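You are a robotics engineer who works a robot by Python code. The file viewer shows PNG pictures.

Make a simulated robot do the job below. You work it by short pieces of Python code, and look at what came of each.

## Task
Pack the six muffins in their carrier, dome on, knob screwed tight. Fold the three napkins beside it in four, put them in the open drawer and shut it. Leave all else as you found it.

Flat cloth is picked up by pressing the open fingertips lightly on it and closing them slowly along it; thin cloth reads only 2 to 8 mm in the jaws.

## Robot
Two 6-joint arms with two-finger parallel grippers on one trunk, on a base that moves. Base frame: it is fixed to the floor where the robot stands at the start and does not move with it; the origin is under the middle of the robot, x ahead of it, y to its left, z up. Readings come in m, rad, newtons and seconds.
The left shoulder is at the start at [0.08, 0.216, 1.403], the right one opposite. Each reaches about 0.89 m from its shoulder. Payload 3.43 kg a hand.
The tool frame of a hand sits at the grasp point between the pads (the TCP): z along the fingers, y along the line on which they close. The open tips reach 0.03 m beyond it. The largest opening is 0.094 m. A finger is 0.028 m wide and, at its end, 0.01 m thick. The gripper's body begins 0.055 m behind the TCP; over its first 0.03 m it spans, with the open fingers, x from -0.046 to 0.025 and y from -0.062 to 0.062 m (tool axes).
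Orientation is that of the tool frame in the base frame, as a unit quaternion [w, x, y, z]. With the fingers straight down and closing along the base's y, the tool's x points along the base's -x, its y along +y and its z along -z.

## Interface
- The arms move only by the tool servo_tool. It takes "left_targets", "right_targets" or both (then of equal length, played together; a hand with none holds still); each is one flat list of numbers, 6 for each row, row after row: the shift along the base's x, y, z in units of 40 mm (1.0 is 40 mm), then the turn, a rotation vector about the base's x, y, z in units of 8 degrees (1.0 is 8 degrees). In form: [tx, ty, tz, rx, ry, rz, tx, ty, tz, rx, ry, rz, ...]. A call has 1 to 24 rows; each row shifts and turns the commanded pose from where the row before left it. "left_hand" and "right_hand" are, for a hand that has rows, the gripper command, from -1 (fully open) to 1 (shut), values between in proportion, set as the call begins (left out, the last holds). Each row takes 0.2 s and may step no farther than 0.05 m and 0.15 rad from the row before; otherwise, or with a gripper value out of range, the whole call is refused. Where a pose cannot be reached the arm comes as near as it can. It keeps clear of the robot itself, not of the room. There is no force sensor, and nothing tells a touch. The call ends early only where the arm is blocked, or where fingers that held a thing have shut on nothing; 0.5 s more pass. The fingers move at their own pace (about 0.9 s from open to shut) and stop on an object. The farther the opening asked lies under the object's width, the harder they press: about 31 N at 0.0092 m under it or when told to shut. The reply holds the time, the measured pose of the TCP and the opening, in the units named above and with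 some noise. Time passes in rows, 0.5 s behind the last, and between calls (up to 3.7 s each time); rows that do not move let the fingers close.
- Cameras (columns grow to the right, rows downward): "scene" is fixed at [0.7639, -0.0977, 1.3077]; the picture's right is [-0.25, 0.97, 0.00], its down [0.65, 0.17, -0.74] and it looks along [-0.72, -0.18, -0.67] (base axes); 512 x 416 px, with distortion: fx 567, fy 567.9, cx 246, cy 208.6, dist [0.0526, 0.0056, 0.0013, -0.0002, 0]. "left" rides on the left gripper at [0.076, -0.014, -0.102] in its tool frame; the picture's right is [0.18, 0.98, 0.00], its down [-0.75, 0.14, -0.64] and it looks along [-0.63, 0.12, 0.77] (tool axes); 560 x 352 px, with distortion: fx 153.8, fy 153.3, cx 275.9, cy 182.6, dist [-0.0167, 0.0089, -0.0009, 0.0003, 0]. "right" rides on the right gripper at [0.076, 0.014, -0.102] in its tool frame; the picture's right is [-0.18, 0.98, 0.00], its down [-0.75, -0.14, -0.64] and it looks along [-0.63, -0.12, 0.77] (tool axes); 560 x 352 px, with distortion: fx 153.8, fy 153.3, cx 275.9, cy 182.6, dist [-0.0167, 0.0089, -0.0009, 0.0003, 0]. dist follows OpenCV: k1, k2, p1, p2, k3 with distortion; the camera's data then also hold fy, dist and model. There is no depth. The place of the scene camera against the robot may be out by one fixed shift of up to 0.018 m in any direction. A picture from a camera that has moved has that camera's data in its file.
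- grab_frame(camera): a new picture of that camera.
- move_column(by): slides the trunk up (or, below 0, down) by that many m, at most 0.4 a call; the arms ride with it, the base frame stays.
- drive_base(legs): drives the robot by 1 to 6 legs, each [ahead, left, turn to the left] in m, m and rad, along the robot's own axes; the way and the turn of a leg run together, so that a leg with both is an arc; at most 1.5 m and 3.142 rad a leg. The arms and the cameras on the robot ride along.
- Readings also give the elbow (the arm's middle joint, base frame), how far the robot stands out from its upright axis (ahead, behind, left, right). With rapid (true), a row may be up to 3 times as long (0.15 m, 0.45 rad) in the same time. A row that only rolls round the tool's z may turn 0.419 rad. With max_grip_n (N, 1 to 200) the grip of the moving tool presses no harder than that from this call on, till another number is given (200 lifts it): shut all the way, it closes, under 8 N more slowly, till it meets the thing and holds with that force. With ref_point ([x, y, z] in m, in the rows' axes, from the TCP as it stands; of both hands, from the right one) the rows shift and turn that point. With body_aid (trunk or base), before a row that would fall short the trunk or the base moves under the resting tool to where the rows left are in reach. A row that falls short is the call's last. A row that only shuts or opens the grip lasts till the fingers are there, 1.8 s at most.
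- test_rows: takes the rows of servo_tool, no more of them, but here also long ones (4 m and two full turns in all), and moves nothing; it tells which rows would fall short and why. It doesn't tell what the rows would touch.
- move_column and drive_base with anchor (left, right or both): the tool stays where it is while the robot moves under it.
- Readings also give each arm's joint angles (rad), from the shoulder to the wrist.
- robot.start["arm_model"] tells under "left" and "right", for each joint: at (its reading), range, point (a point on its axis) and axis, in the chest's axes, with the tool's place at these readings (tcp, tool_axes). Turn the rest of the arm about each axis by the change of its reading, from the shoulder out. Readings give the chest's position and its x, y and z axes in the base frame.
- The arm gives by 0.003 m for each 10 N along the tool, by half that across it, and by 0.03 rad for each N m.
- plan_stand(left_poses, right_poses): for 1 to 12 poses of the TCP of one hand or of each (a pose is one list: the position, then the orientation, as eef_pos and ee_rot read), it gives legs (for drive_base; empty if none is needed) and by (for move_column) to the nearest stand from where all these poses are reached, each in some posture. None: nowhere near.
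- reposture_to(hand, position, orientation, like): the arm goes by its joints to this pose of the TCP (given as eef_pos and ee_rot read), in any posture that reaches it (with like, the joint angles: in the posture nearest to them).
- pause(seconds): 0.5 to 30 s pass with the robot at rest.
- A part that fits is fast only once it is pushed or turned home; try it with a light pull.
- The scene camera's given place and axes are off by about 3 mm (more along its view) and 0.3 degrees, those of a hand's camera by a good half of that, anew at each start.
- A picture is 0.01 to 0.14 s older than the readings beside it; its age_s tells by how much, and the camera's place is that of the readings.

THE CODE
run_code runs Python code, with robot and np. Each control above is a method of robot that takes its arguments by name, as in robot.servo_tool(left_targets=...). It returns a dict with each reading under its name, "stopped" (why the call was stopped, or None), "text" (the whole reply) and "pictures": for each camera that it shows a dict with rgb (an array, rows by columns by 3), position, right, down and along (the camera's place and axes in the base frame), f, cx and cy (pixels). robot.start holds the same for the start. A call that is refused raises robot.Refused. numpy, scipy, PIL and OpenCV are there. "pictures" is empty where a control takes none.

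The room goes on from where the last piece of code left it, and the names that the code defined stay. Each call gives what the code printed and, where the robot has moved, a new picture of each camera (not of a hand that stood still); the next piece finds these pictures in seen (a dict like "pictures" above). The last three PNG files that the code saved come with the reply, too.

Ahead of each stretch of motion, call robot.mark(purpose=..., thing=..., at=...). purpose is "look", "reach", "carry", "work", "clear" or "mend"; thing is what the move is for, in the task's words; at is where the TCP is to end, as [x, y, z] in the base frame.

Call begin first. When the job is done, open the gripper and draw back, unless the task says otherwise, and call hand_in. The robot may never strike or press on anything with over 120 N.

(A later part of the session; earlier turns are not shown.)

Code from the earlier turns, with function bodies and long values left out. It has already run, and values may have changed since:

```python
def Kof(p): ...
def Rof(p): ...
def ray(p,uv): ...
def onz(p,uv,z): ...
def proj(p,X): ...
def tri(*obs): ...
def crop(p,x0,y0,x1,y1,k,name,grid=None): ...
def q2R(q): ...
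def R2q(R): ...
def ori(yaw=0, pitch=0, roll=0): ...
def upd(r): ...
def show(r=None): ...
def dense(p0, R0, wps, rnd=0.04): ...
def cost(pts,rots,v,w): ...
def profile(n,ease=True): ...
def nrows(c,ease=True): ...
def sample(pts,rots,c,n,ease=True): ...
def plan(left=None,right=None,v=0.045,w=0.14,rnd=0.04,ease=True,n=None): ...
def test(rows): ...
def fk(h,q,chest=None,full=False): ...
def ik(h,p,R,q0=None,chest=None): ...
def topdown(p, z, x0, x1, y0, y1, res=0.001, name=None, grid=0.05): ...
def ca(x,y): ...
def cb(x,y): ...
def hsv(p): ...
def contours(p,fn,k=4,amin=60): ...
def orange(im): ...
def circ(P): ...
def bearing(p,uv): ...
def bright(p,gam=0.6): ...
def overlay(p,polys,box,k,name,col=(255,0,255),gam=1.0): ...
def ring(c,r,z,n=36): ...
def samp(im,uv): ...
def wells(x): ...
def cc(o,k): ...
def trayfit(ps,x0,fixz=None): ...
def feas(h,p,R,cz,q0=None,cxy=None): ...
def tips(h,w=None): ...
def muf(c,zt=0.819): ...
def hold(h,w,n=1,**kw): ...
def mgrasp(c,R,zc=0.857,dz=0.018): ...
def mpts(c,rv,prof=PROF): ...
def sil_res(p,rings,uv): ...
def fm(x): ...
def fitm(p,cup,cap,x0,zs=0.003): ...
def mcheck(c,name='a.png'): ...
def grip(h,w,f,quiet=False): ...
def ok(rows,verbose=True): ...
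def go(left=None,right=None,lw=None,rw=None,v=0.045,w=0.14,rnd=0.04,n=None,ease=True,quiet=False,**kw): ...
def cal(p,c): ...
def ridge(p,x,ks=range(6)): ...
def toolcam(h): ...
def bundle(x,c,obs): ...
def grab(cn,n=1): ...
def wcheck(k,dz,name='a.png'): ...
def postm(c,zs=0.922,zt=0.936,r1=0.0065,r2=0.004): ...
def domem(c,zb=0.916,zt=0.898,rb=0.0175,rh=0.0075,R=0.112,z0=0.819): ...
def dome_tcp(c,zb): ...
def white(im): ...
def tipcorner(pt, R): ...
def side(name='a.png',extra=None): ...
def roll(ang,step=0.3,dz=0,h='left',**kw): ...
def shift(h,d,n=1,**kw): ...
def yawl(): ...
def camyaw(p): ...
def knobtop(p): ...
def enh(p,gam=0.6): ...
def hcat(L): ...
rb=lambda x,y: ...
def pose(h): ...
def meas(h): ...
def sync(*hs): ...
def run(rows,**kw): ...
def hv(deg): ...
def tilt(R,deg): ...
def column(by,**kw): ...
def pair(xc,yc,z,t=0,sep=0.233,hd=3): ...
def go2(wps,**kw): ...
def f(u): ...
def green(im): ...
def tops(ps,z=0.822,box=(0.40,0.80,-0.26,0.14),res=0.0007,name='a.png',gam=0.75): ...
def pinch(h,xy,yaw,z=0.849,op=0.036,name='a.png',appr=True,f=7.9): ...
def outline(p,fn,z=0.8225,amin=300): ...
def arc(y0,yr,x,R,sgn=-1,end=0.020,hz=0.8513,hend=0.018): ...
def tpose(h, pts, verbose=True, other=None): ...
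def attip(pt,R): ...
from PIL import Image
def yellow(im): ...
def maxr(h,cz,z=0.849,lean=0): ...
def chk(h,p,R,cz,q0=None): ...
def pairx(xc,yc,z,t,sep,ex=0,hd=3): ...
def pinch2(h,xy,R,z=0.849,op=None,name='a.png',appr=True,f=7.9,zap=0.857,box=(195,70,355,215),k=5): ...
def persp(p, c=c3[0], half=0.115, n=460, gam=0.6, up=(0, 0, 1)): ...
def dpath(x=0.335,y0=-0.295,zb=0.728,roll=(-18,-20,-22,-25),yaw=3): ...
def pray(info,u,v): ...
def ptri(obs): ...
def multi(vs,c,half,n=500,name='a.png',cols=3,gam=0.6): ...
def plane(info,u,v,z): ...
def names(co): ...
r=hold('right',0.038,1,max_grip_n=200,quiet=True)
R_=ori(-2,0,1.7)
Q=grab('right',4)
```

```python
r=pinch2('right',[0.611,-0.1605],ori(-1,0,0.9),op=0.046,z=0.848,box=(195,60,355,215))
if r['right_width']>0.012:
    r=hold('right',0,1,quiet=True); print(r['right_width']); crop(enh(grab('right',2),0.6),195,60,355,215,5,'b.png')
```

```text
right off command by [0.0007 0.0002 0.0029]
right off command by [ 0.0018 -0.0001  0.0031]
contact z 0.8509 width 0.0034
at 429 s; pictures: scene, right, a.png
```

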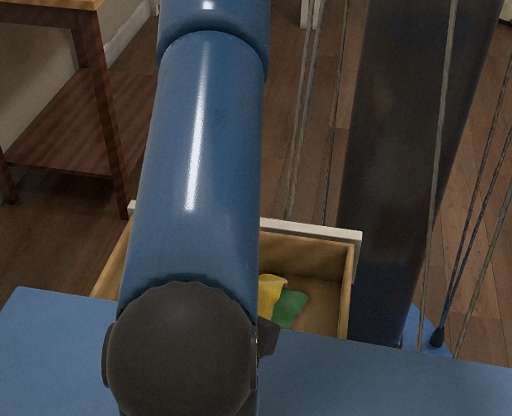

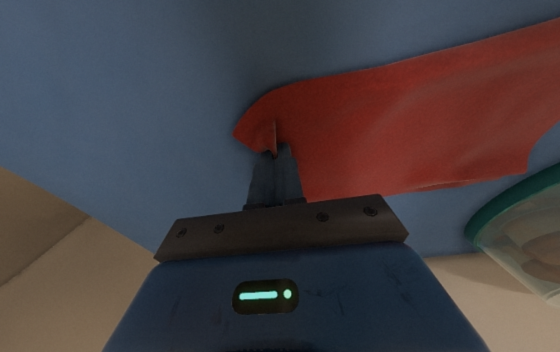

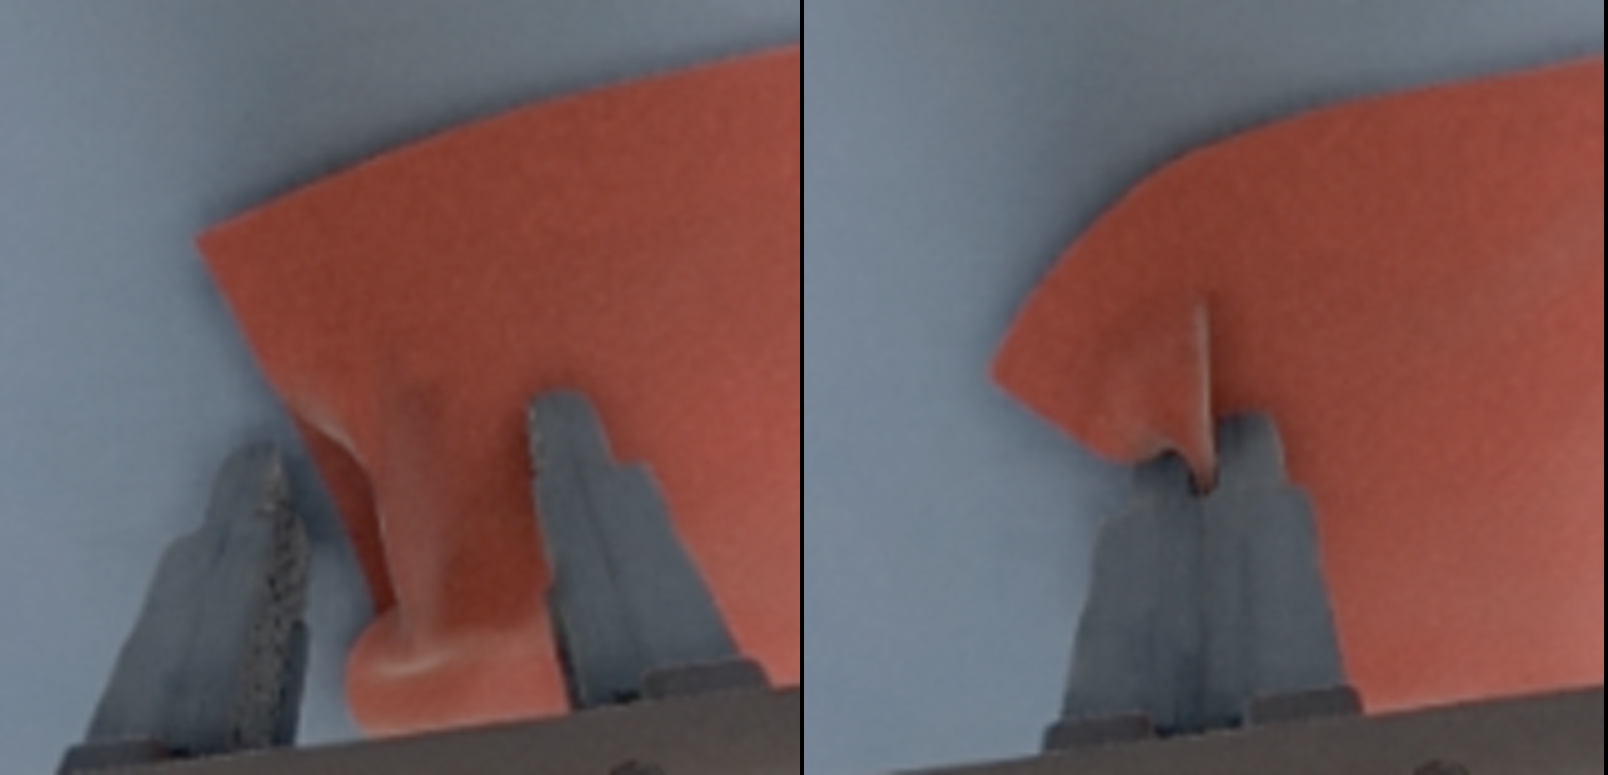

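```python
robot.mark(purpose='work',thing='red napkin: second fold',at=[0.62,-0.01,0.866])
go(right=[([0.609,-0.185,0.866],ori(-2)),([0.608,-0.195,0.905],ori(-2))],v=0.022,rnd=0.02,quiet=True); show()
PR=grab('right',4);PL=grab('left',4)
Image.fromarray(topdown(enh(PR,0.55),0.824,0.52,0.73,-0.25,0.10,0.0003,grid=0.02)).save('a.png')
crop(enh(PR,0.6),200,50,560,215,4,'b.png');
```

```text
t 430.1 stopped None
  left [0.4701, 0.2496, 1.0195] ypr [-24.8  10.   -0.3] w 0.0605 q [0.36, -0.236, 0.0, 2.185, 0.131, -1.827, -0.747] elb [0.149, 0.159, 1.138]
  right [0.6083, -0.1948, 0.9042] ypr [-1.9 -0.1 -0. ] w 0.0028 q [-0.15, 0.188, 0.0, 1.37, 0.0, -1.56, 0.178] elb [0.295, -0.241, 1.15]
at 430 s; pictures: scene, right, a.png, b.png
```

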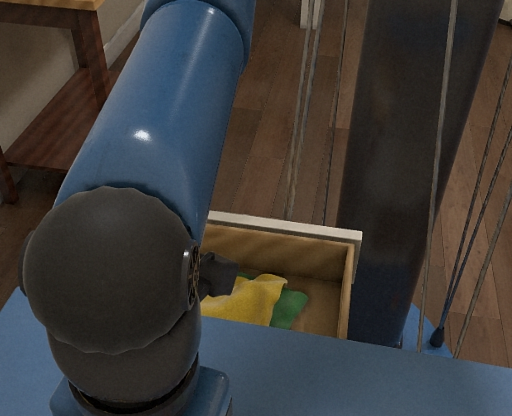

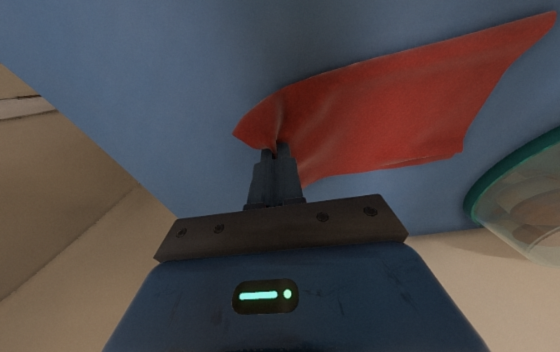

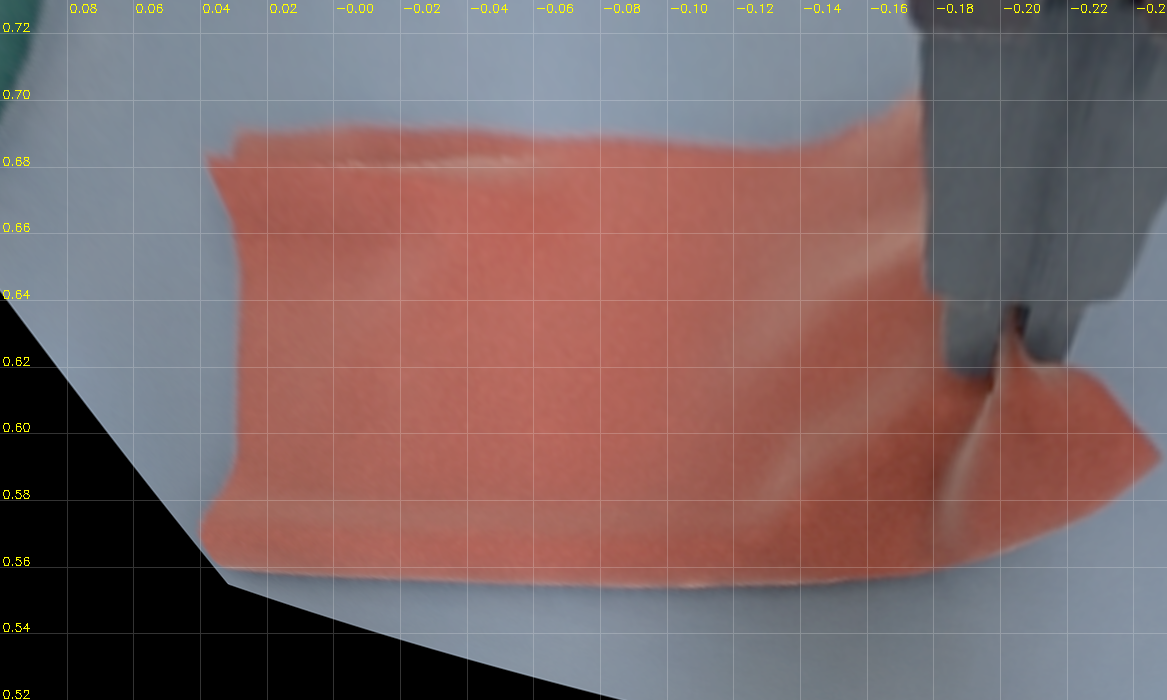

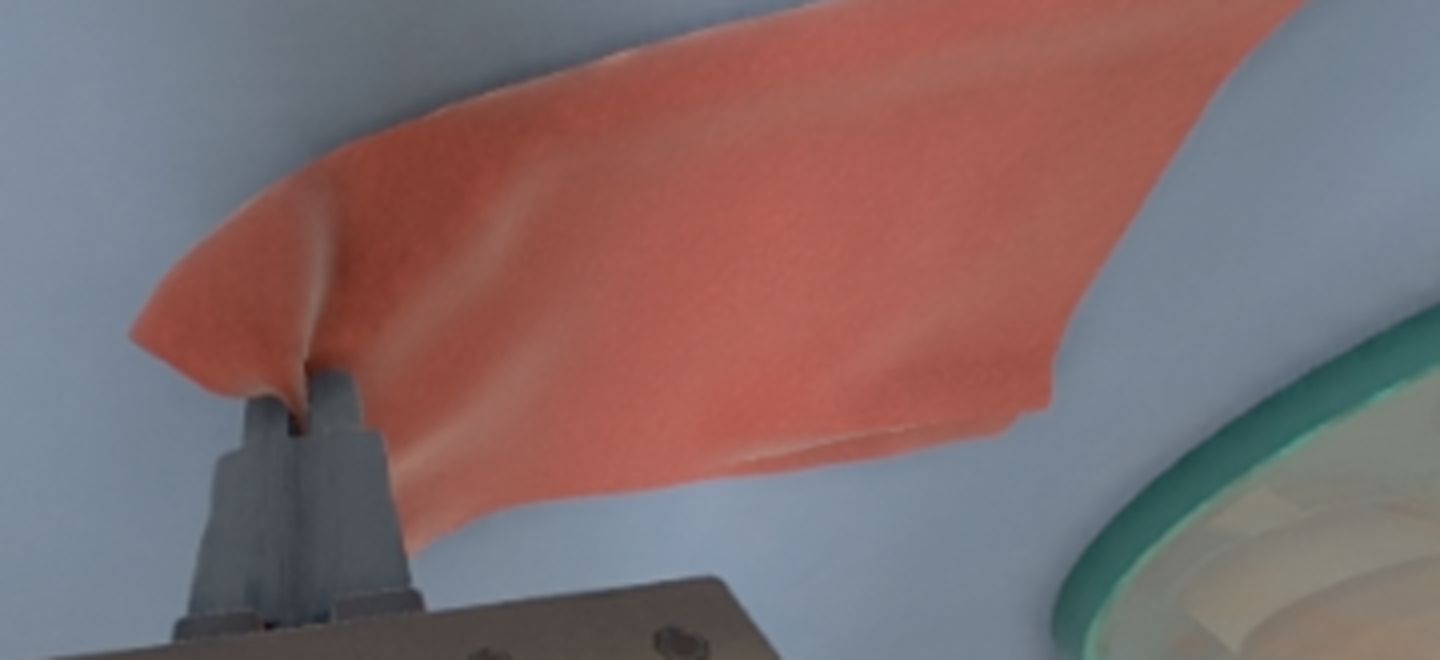

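```python
yf=-0.109; r_=0.098; hz=0.8513
W=[([0.608+0.007*a/150,yf-r_*np.cos(np.radians(a)),hz+r_*np.sin(np.radians(a))],ori(-2,0,-8*a/150)) for a in (60,90,120)]+[([0.615,-0.022,0.886],ori(-2,2,-8))]
print(tpose('right',W+[([0.615,-0.008,0.868],ori(-2,3,-8)),([0.615,0.035,0.868],ori(-2,6,0))]))
go(right=W,v=0.025,rnd=0.025,quiet=True); show()
PR=grab('right',4)
Image.fromarray(hcat([topdown(enh(PR,0.55),0.825,0.52,0.74,-0.15,0.07,0.0003,grid=0.02),crop(enh(PR,0.6),150,40,360,215,4,'b.png',grid=20)])).save('a.png')
```

```text
every row is in reach
True
t 432.5 stopped None
  left [0.4703, 0.2499, 1.0192] ypr [-24.8  10.   -0.3] w 0.0605 q [0.358, -0.236, 0.0, 2.185, 0.131, -1.827, -0.747] elb [0.149, 0.159, 1.139]
  right [0.6155, -0.0217, 0.8861] ypr [-2.1  1.9 -7.8] w 0.0028 q [-0.565, 0.442, 0.0, 0.932, -0.133, -1.424, 0.621] elb [0.352, -0.156, 1.188]
at 433 s; pictures: scene, right, b.png, a.png
```

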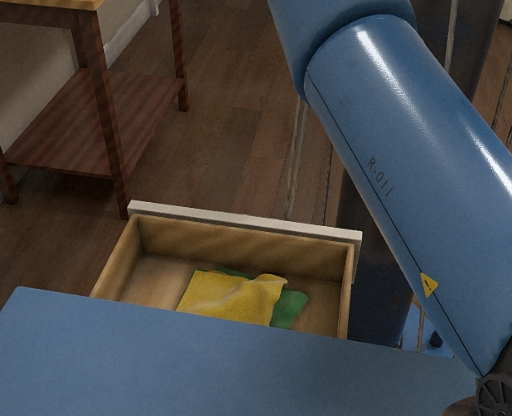

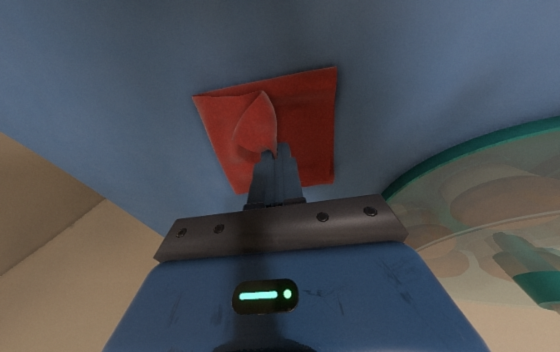

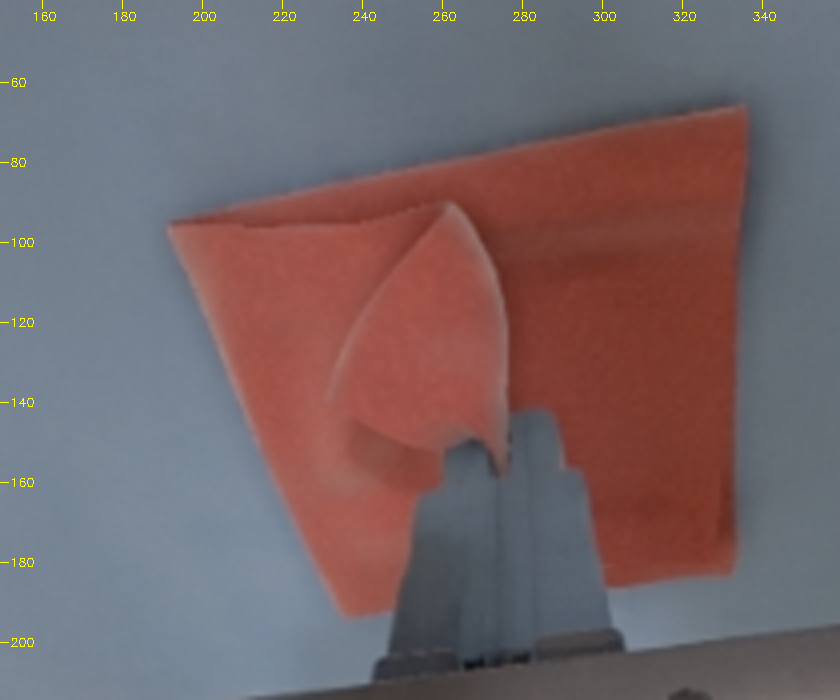

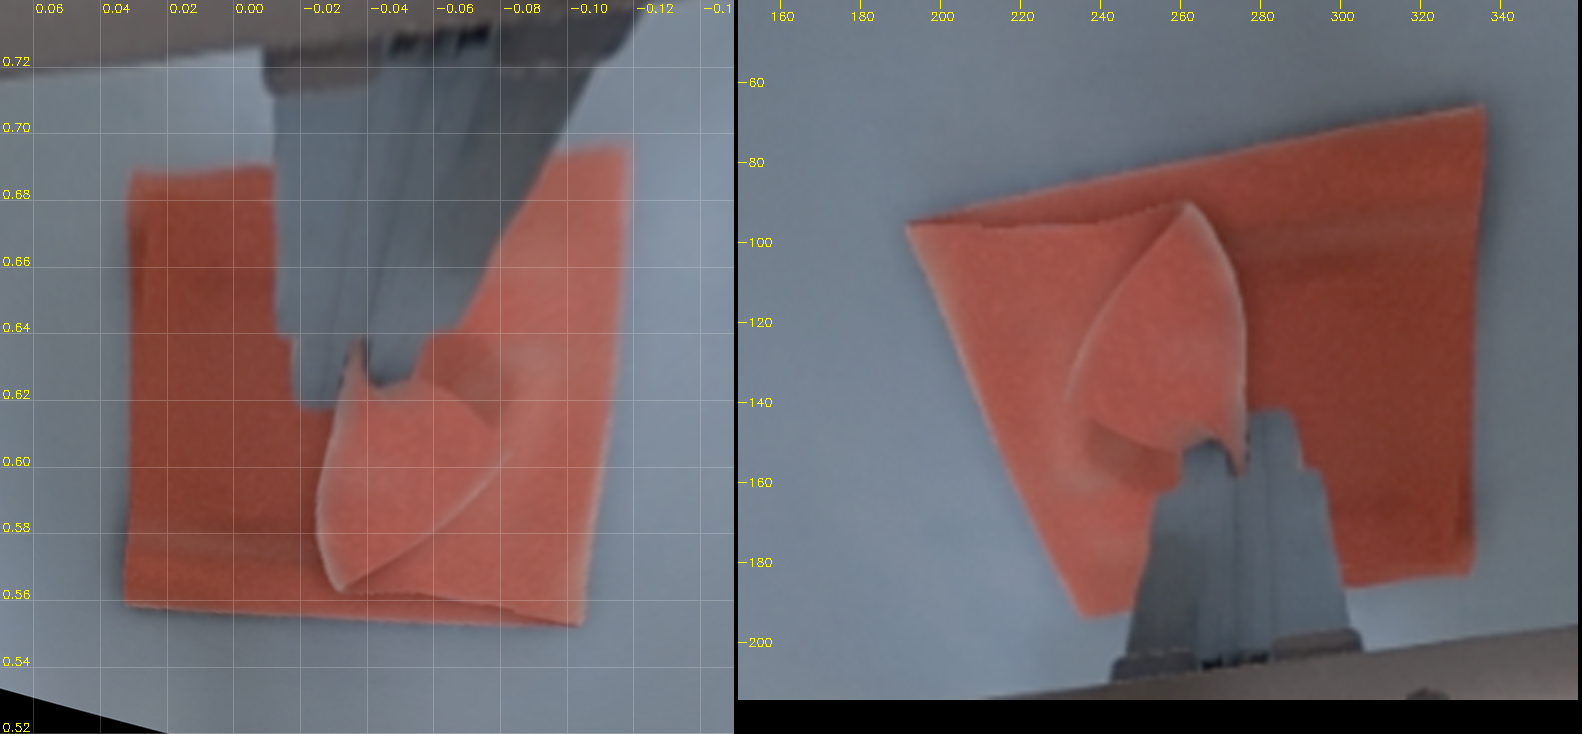

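```python
go(right=[([0.612,-0.008,0.868],ori(-2,3,-8))],v=0.015,quiet=True)
robot.mark(purpose='clear',thing='red napkin: let go of the second fold',at=[0.605,0.045,0.90])
rows=plan(right=[([0.607,0.042,0.866],ori(-2,5,0)),([0.604,0.045,0.90],ori(-2,5,0))],v=0.018,rnd=0.008)
rows['right']=np.vstack([np.zeros((2,6)),rows['right']]); print(len(rows['right']),ok(rows))
if ok(rows):
    run(rows,rw=0.02,max_grip_n=200,quiet=True); show()
PR=grab('right',4)
Image.fromarray(hcat([topdown(enh(PR,0.55),0.825,0.52,0.74,-0.15,0.07,0.0003,grid=0.02),crop(enh(PR,0.6),110,40,320,215,4,'b.png',grid=20)])).save('a.png')
```

```text
8 True
t 436.1 stopped None
  left [0.4702, 0.2497, 1.0193] ypr [-24.8  10.   -0.3] w 0.0605 q [0.36, -0.236, 0.0, 2.185, 0.131, -1.827, -0.747] elb [0.149, 0.159, 1.138]
  right [0.6042, 0.0451, 0.8993] ypr [-2.2  5.2  0.3] w 0.0198 q [-0.656, 0.435, 0.0, 0.99, -0.054, -1.353, 0.702] elb [0.34, -0.143, 1.187]
at 436 s; pictures: scene, right, b.png, a.png
```

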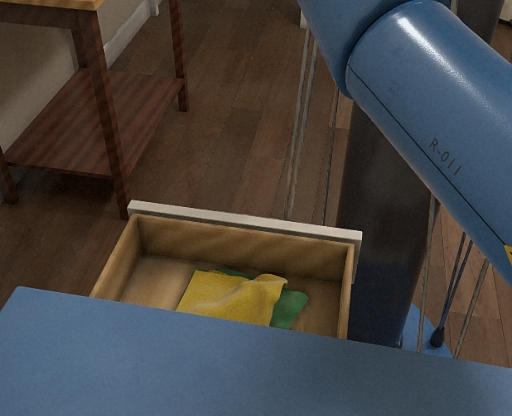

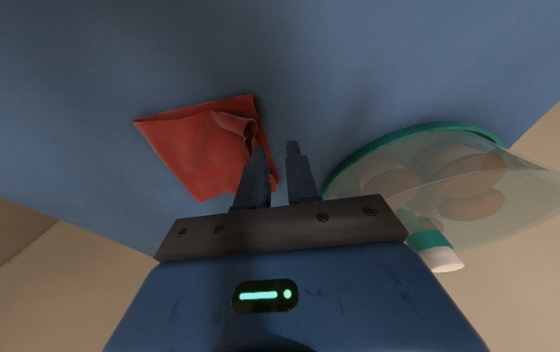

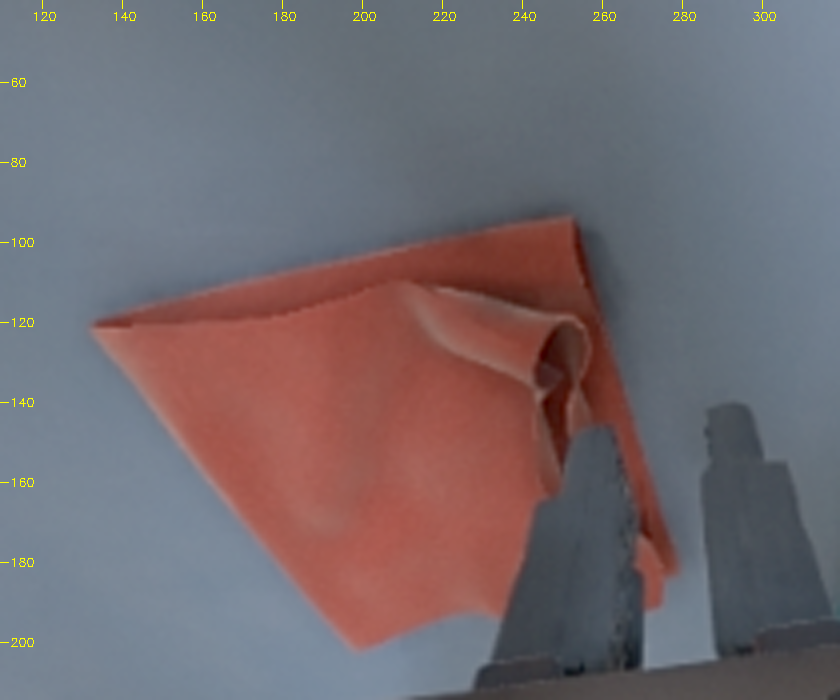

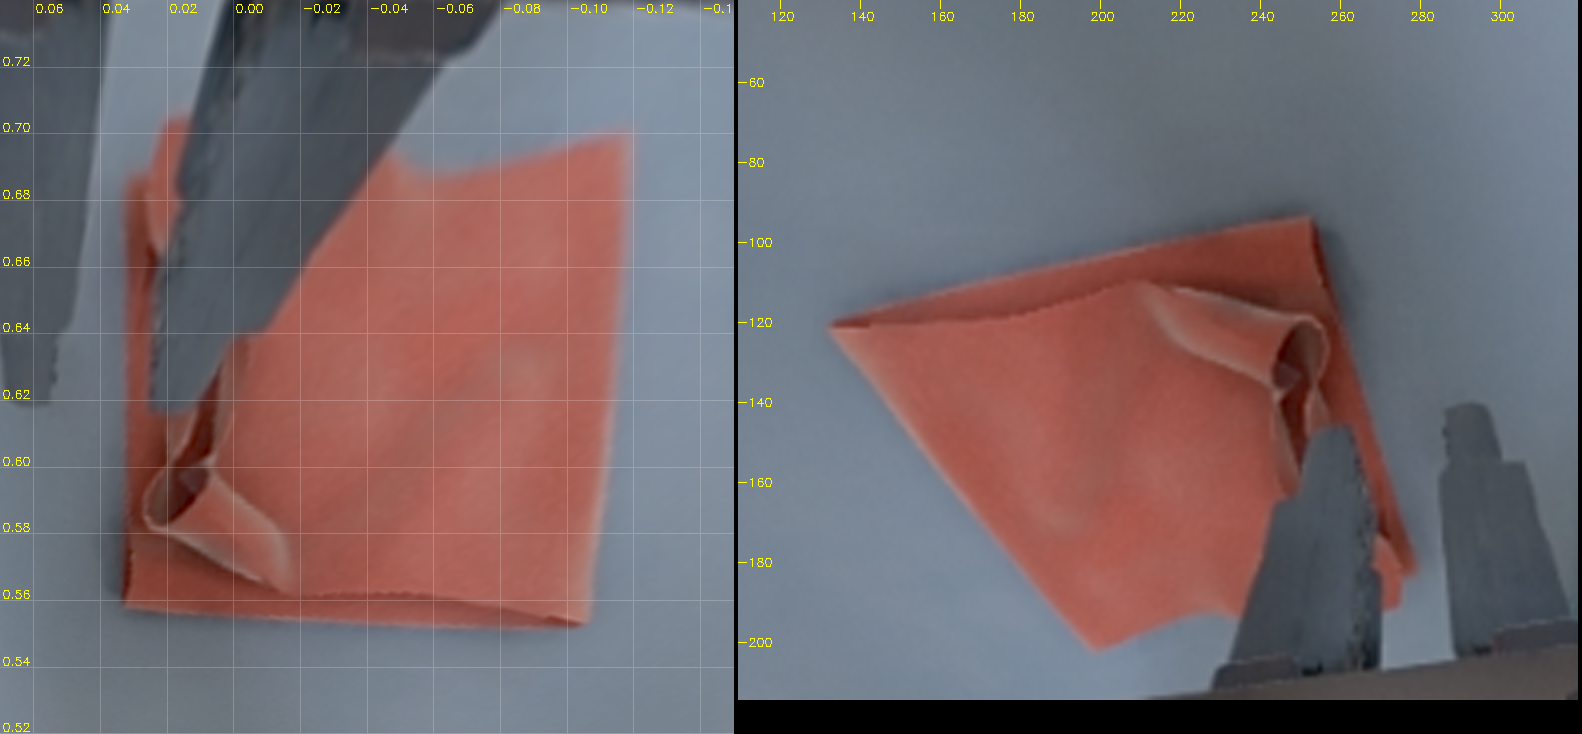

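```python
RR=ori(88,0,-2.2)
robot.mark(purpose='reach',thing='folded red napkin, at its folded edge',at=[0.569,-0.038,0.849])
go(right=[([0.585,0.0,0.905],ori(45)),([0.569,-0.038,0.885],RR)],rw=0.045,v=0.045,rnd=0.02,quiet=True); show()
PR=grab('right',6)
Image.fromarray(hcat([topdown(enh(PR,0.55),0.825,0.52,0.74,-0.15,0.07,0.0003,grid=0.02),crop(enh(PR,0.6),110,40,340,215,4,'b.png',grid=20)])).save('a.png')
```

```text
right off command by [ 0.0009  0.0004 -0.001 ]
t 438.9 stopped None
  left [0.4703, 0.2498, 1.0193] ypr [-24.8  10.   -0.3] w 0.0605 q [0.36, -0.236, 0.0, 2.185, 0.131, -1.827, -0.747] elb [0.149, 0.159, 1.139]
  right [0.5699, -0.0376, 0.884] ypr [87.8 -0.1 -2.1] w 0.045 q [-0.539, 0.225, 0.0, 1.255, -0.021, -1.452, -0.995] elb [0.293, -0.196, 1.155]
at 439 s; pictures: scene, right, b.png, a.png
```

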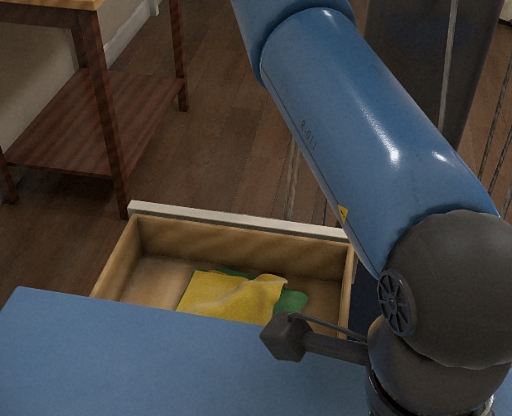

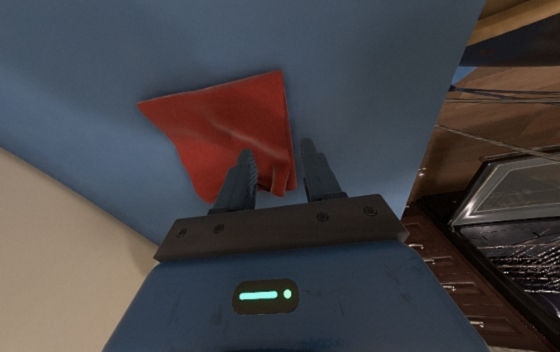

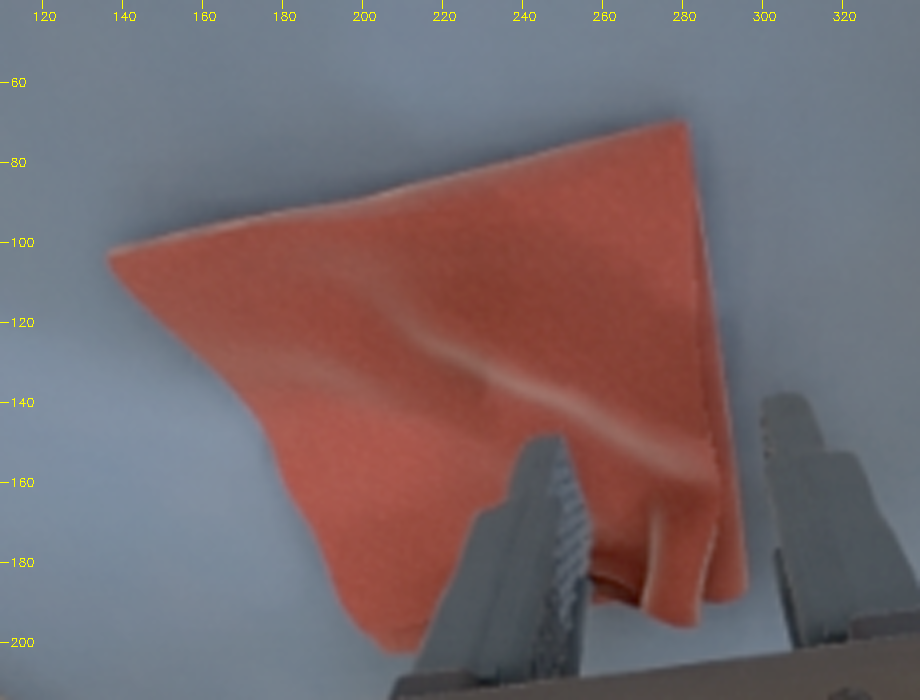

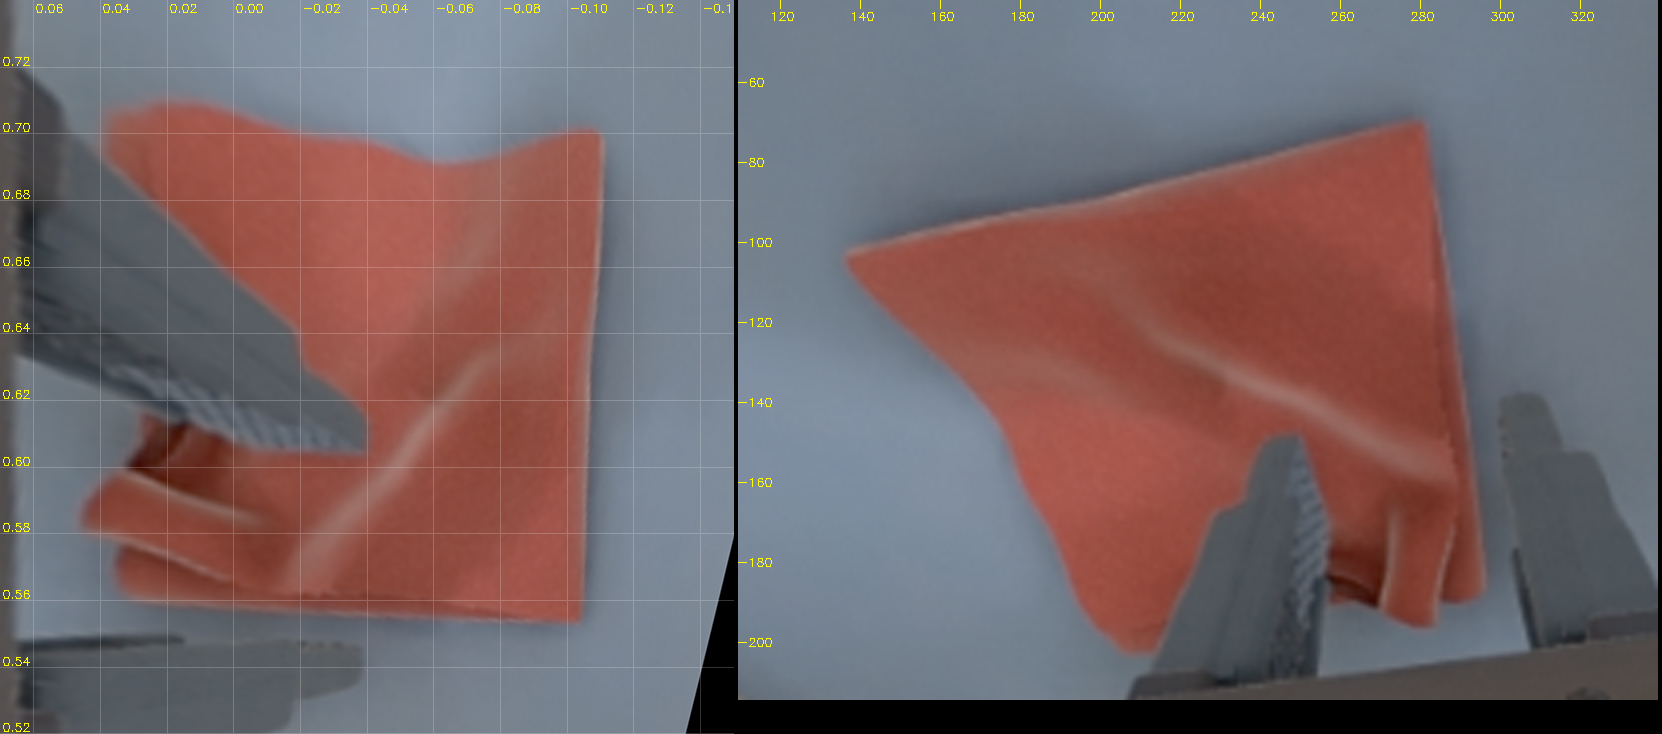

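```python
r=pinch2('right',[0.571,-0.038],RR,z=0.8485,op=0.045,zap=0.859,box=(150,50,350,215),k=4)
if r['right_width']>0.02:
    r=hold('right',0,1,quiet=True); print(r['right_width']); crop(enh(grab('right',2),0.6),150,50,350,215,4,'b.png')
```

```text
right off command by [0.0006 0.     0.0026]
right off command by [0.0015 0.001  0.0033]
contact z 0.8511 width 0.0084
at 444 s; pictures: scene, right, a.png
```

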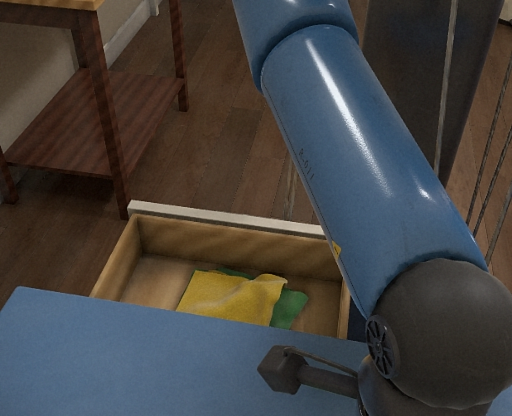

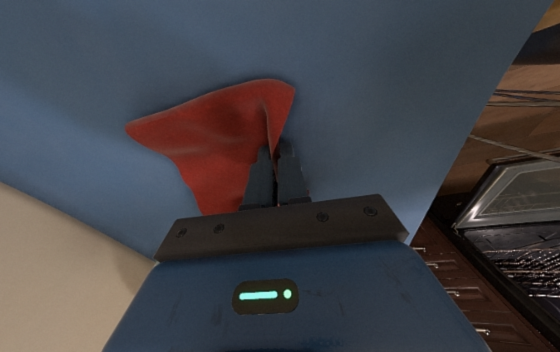

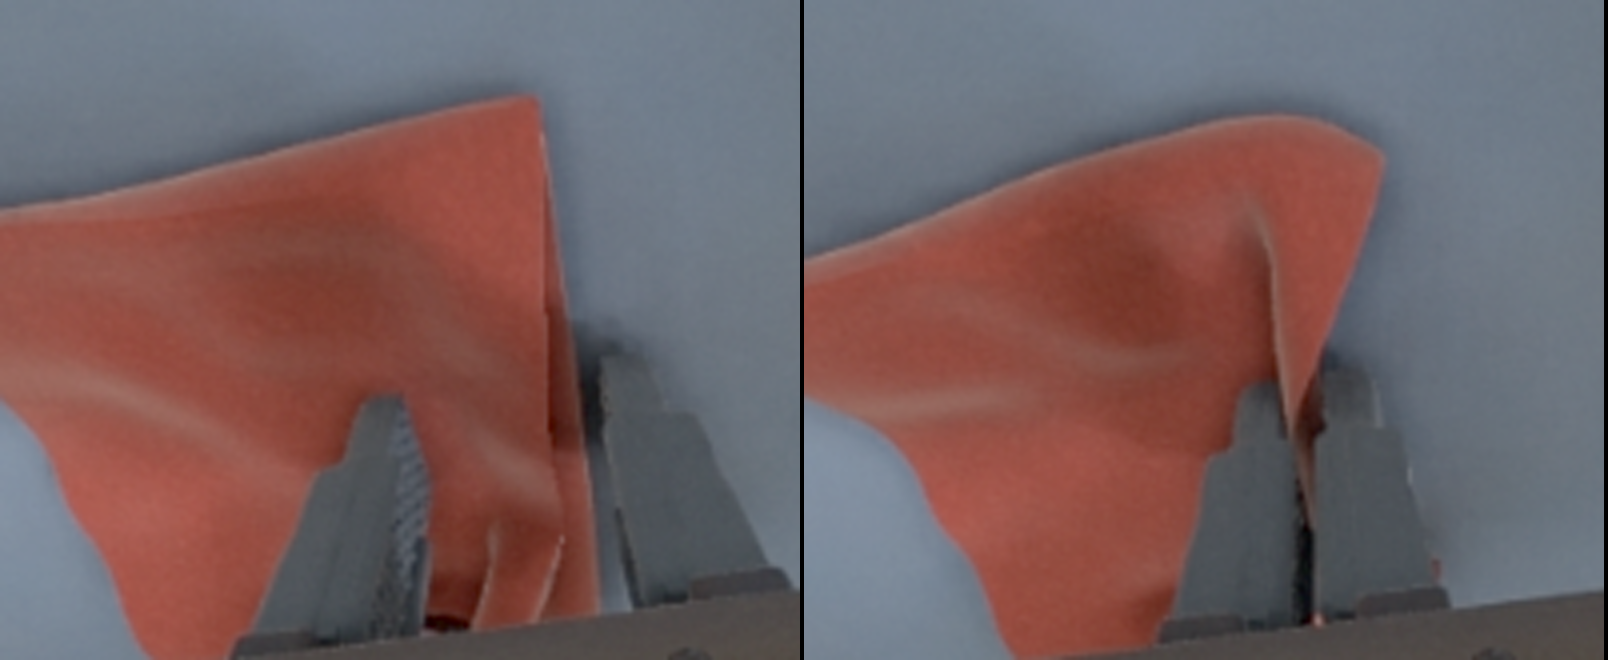

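```python
import inspect
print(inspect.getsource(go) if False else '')
show()
ps=grab('scene',3); pr=grab('right',3)
from PIL import Image
Image.fromarray(ps['rgb']).resize((1024,832),Image.LANCZOS).save('s.png')
Image.fromarray(enh(pr,0.8)['rgb'] if isinstance(enh(pr,0.8),dict) else enh(pr,0.8)).resize((1120,704),Image.LANCZOS).save('r.png')
p0,R0=pose('right')
print(p0)
path=[([p0[0]+.004,p0[1],0.93],tilt(ori(90),3)),([0.555,-0.145,0.99],tilt(ori(78),8)),([0.44,-0.225,0.995],ori(32,14,-10)),attip((0.355,-0.27,0.955),ori(6,7,-15))]
print(tpose('right',path))
x=0.333; zb=0.739
lay=[attip((x,-0.265,zb+0.17),ori(3,2,-16)),attip((x,-0.258,zb+0.125),ori(3,2,-18)),attip((x,-0.237,zb+0.094),ori(3,2,-21)),attip((x,-0.204,zb+0.055),ori(3,2,-24)),attip((x,-0.177,zb+0.019),ori(3,2,-26))]
for p,R in path+lay:
    print(np.round(p,3),[chk('right',p,R,c) for c in (1.499,1.458)])
```

```text
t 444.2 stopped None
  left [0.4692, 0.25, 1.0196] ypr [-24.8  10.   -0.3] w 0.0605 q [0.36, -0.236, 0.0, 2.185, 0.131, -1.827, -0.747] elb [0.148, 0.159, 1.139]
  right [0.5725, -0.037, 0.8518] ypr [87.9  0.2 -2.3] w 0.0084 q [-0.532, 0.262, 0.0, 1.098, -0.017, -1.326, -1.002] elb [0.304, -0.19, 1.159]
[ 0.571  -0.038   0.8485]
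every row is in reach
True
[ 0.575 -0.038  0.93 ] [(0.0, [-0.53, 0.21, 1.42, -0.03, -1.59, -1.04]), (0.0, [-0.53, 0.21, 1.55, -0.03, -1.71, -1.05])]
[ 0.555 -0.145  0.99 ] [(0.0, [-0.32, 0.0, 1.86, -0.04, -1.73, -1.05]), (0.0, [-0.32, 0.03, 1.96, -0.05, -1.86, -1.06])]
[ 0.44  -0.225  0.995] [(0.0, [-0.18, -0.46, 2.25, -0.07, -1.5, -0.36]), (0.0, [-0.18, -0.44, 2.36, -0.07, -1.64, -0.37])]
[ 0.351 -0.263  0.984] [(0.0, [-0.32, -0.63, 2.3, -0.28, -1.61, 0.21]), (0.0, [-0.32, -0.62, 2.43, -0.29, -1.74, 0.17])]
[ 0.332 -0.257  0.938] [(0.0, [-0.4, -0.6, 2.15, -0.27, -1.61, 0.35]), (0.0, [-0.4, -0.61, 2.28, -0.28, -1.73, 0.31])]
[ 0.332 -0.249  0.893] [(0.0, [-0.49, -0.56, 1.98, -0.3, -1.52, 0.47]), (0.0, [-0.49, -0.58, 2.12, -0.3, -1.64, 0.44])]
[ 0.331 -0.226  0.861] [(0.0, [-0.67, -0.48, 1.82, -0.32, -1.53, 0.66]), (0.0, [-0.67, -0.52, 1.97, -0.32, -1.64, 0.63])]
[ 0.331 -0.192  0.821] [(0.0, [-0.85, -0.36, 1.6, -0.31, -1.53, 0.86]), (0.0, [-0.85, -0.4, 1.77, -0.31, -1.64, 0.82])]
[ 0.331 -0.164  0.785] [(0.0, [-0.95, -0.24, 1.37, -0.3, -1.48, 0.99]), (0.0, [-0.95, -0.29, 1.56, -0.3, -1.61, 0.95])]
at 444 s; pictures: scene, s.png, r.png
```

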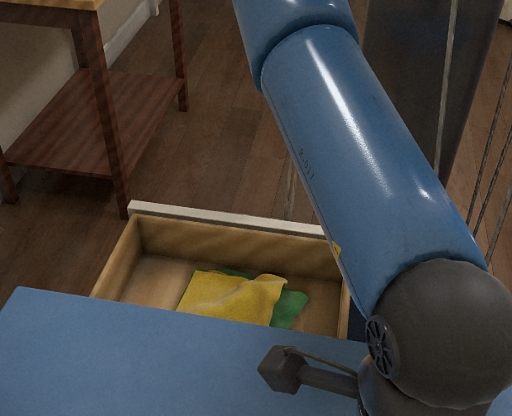

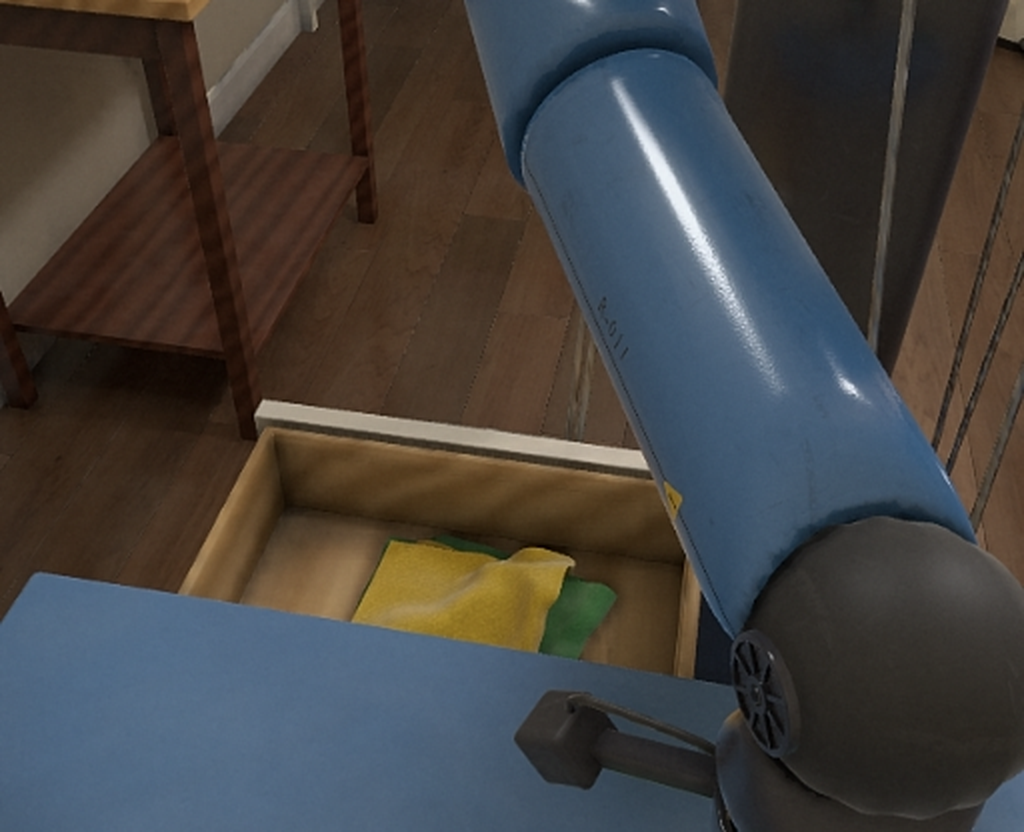

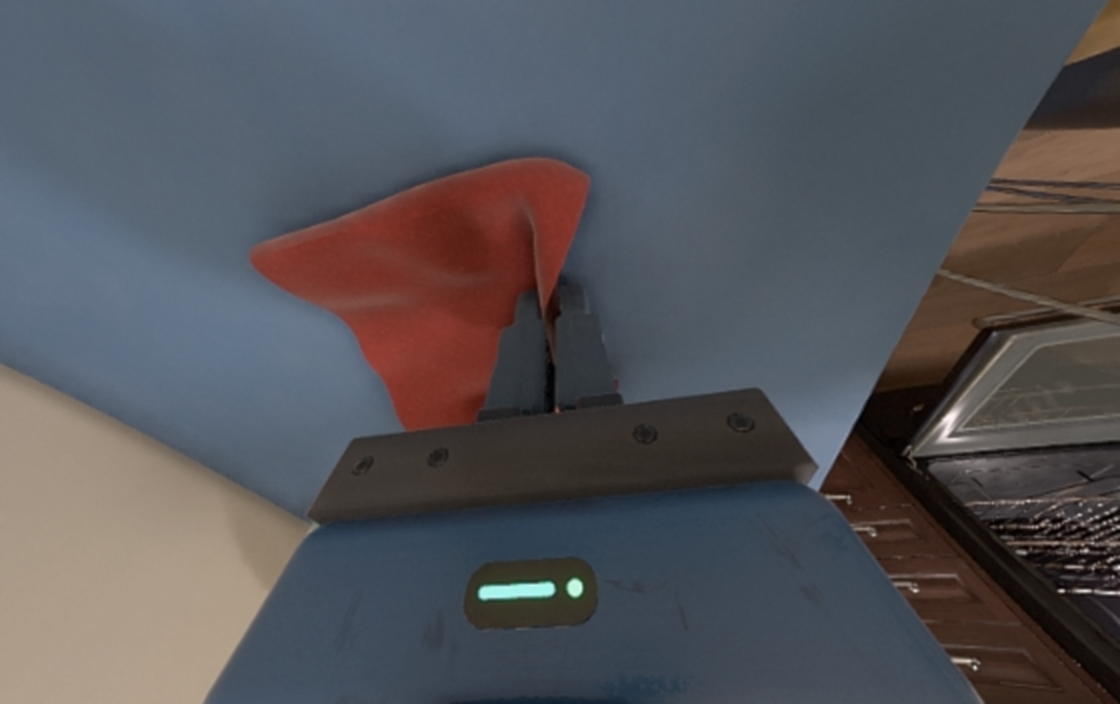

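```python
robot.mark(purpose='carry',thing='red napkin',at=[0.331,-0.164,0.785])
r=go(right=[([0.577,-0.04,0.925],tilt(ori(89),3))],v=0.03,w=0.11,rw=0,max_grip_n=7.9)
show()
pl=grab('left',3); pr=grab('right',3)
def sv(p,name,k=2,box=None):
    im=p['rgb']
    if box: im=im[box[1]:box[3],box[0]:box[2]]
    Image.fromarray(im).resize((im.shape[1]*k,im.shape[0]*k),Image.LANCZOS).save(name)
sv(pl,'l.png'); sv(pr,'r.png',4,(130,40,400,230))
```

```text
STOPPED stopped in row 3 (right hand): the held thing left the tool; the commanded pose is now the measured one
time_s: 445.5
left_eef_pos: [0.4705, 0.2499, 1.0193]
left_ee_rot: [0.085, 0.214, 0.973, -0.021]
left_width: 0.0605
left_joint angles: [0.36, -0.236, 0.0, 2.185, 0.131, -1.827, -0.747]
left_elbow: [0.149, 0.159, 1.138]
right_eef_pos: [0.5773, -0.04, 0.9249]
right_ee_rot: [0.018, -0.7, 0.714, -0.017]
right_width: 0.0
right_joint angles: [-0.527, 0.215, 0.0, 1.4, -0.023, -1.571, -1.03]
right_elbow: [0.2901, -0.199, 1.153]
right joints allow a turn about the tool's z of: [4.014, -1.92]
trunk travel left (down, up): [-0.831, 0.009]
robot x, y, heading: [0.1133, -0.0414, -0.001]
stands out: [0.51, 0.39, 0.36, 0.35]
chest position: [0.1138, -0.0395, 1.4993]
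chest axes: [[1.0, -0.0047, -0.0005], [0.0047, 1.0, -0.0002], [0.0005, 0.0002, 1.0]]
stopped in row 3 (right hand): the held thing left the tool; the commanded pose is now the measured one
t 445.5 stopped stopped in row 3 (right hand): the held thing left the tool; the commanded pose is now the measured one
  left [0.4705, 0.2499, 1.0193] ypr [-24.8  10.   -0.3] w 0.0605 q [0.36, -0.236, 0.0, 2.185, 0.131, -1.827, -0.747] elb [0.149, 0.159, 1.138]
  right [0.5773, -0.04, 0.9249] ypr [88.9  0.1 -2.8] w 0.0 q [-0.527, 0.215, 0.0, 1.4, -0.023, -1.571, -1.03] elb [0.2901, -0.199, 1.153]
resync right [ 0.0003  0.     -0.0001]
Traceback (most recent call last):
  File "code196", line 2, in <module>
    r=go(right=[([0.577,-0.04,0.925],tilt(ori(89),3))],v=0.03,w=0.11,rw=0,max_grip_n=7.9)
  File "code31", line 12, in go
    if r['stopped']: raise RuntimeError('stopped')
                     ^^^^^^^^^^^^^^^^^^^^^^^^^^^^^
RuntimeError: stopped
at 445 s; pictures: scene, right
```

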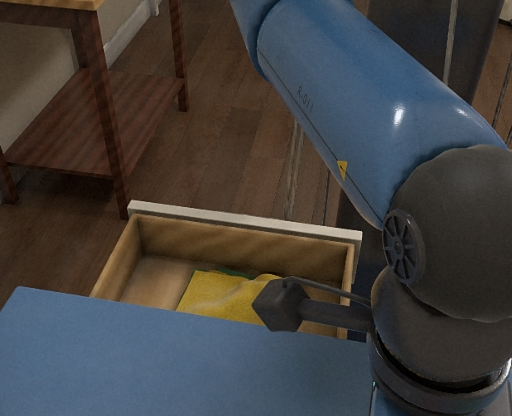

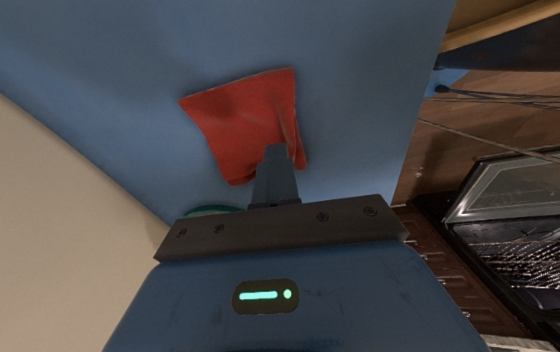

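```python
pl=grab('left',3); pr=grab('right',4)
def sv(p,name,k=2,box=None,gam=1.0):
    im=p['rgb']
    if box: im=im[box[1]:box[3],box[0]:box[2]]
    im=(255*(im/255.0)**gam).astype(np.uint8)
    Image.fromarray(im).resize((im.shape[1]*k,im.shape[0]*k),Image.LANCZOS).save(name)
sv(pl,'l.png'); sv(pr,'r.png',6,(160,50,340,210),0.8)
try:
    t=tops([pr,pl],0.826,(0.5,0.78,-0.16,0.12),0.0005,'t.png',0.8)
except Exception as e: print('err',e)
```

```text
at 445 s; pictures: l.png, r.png, t.png
```

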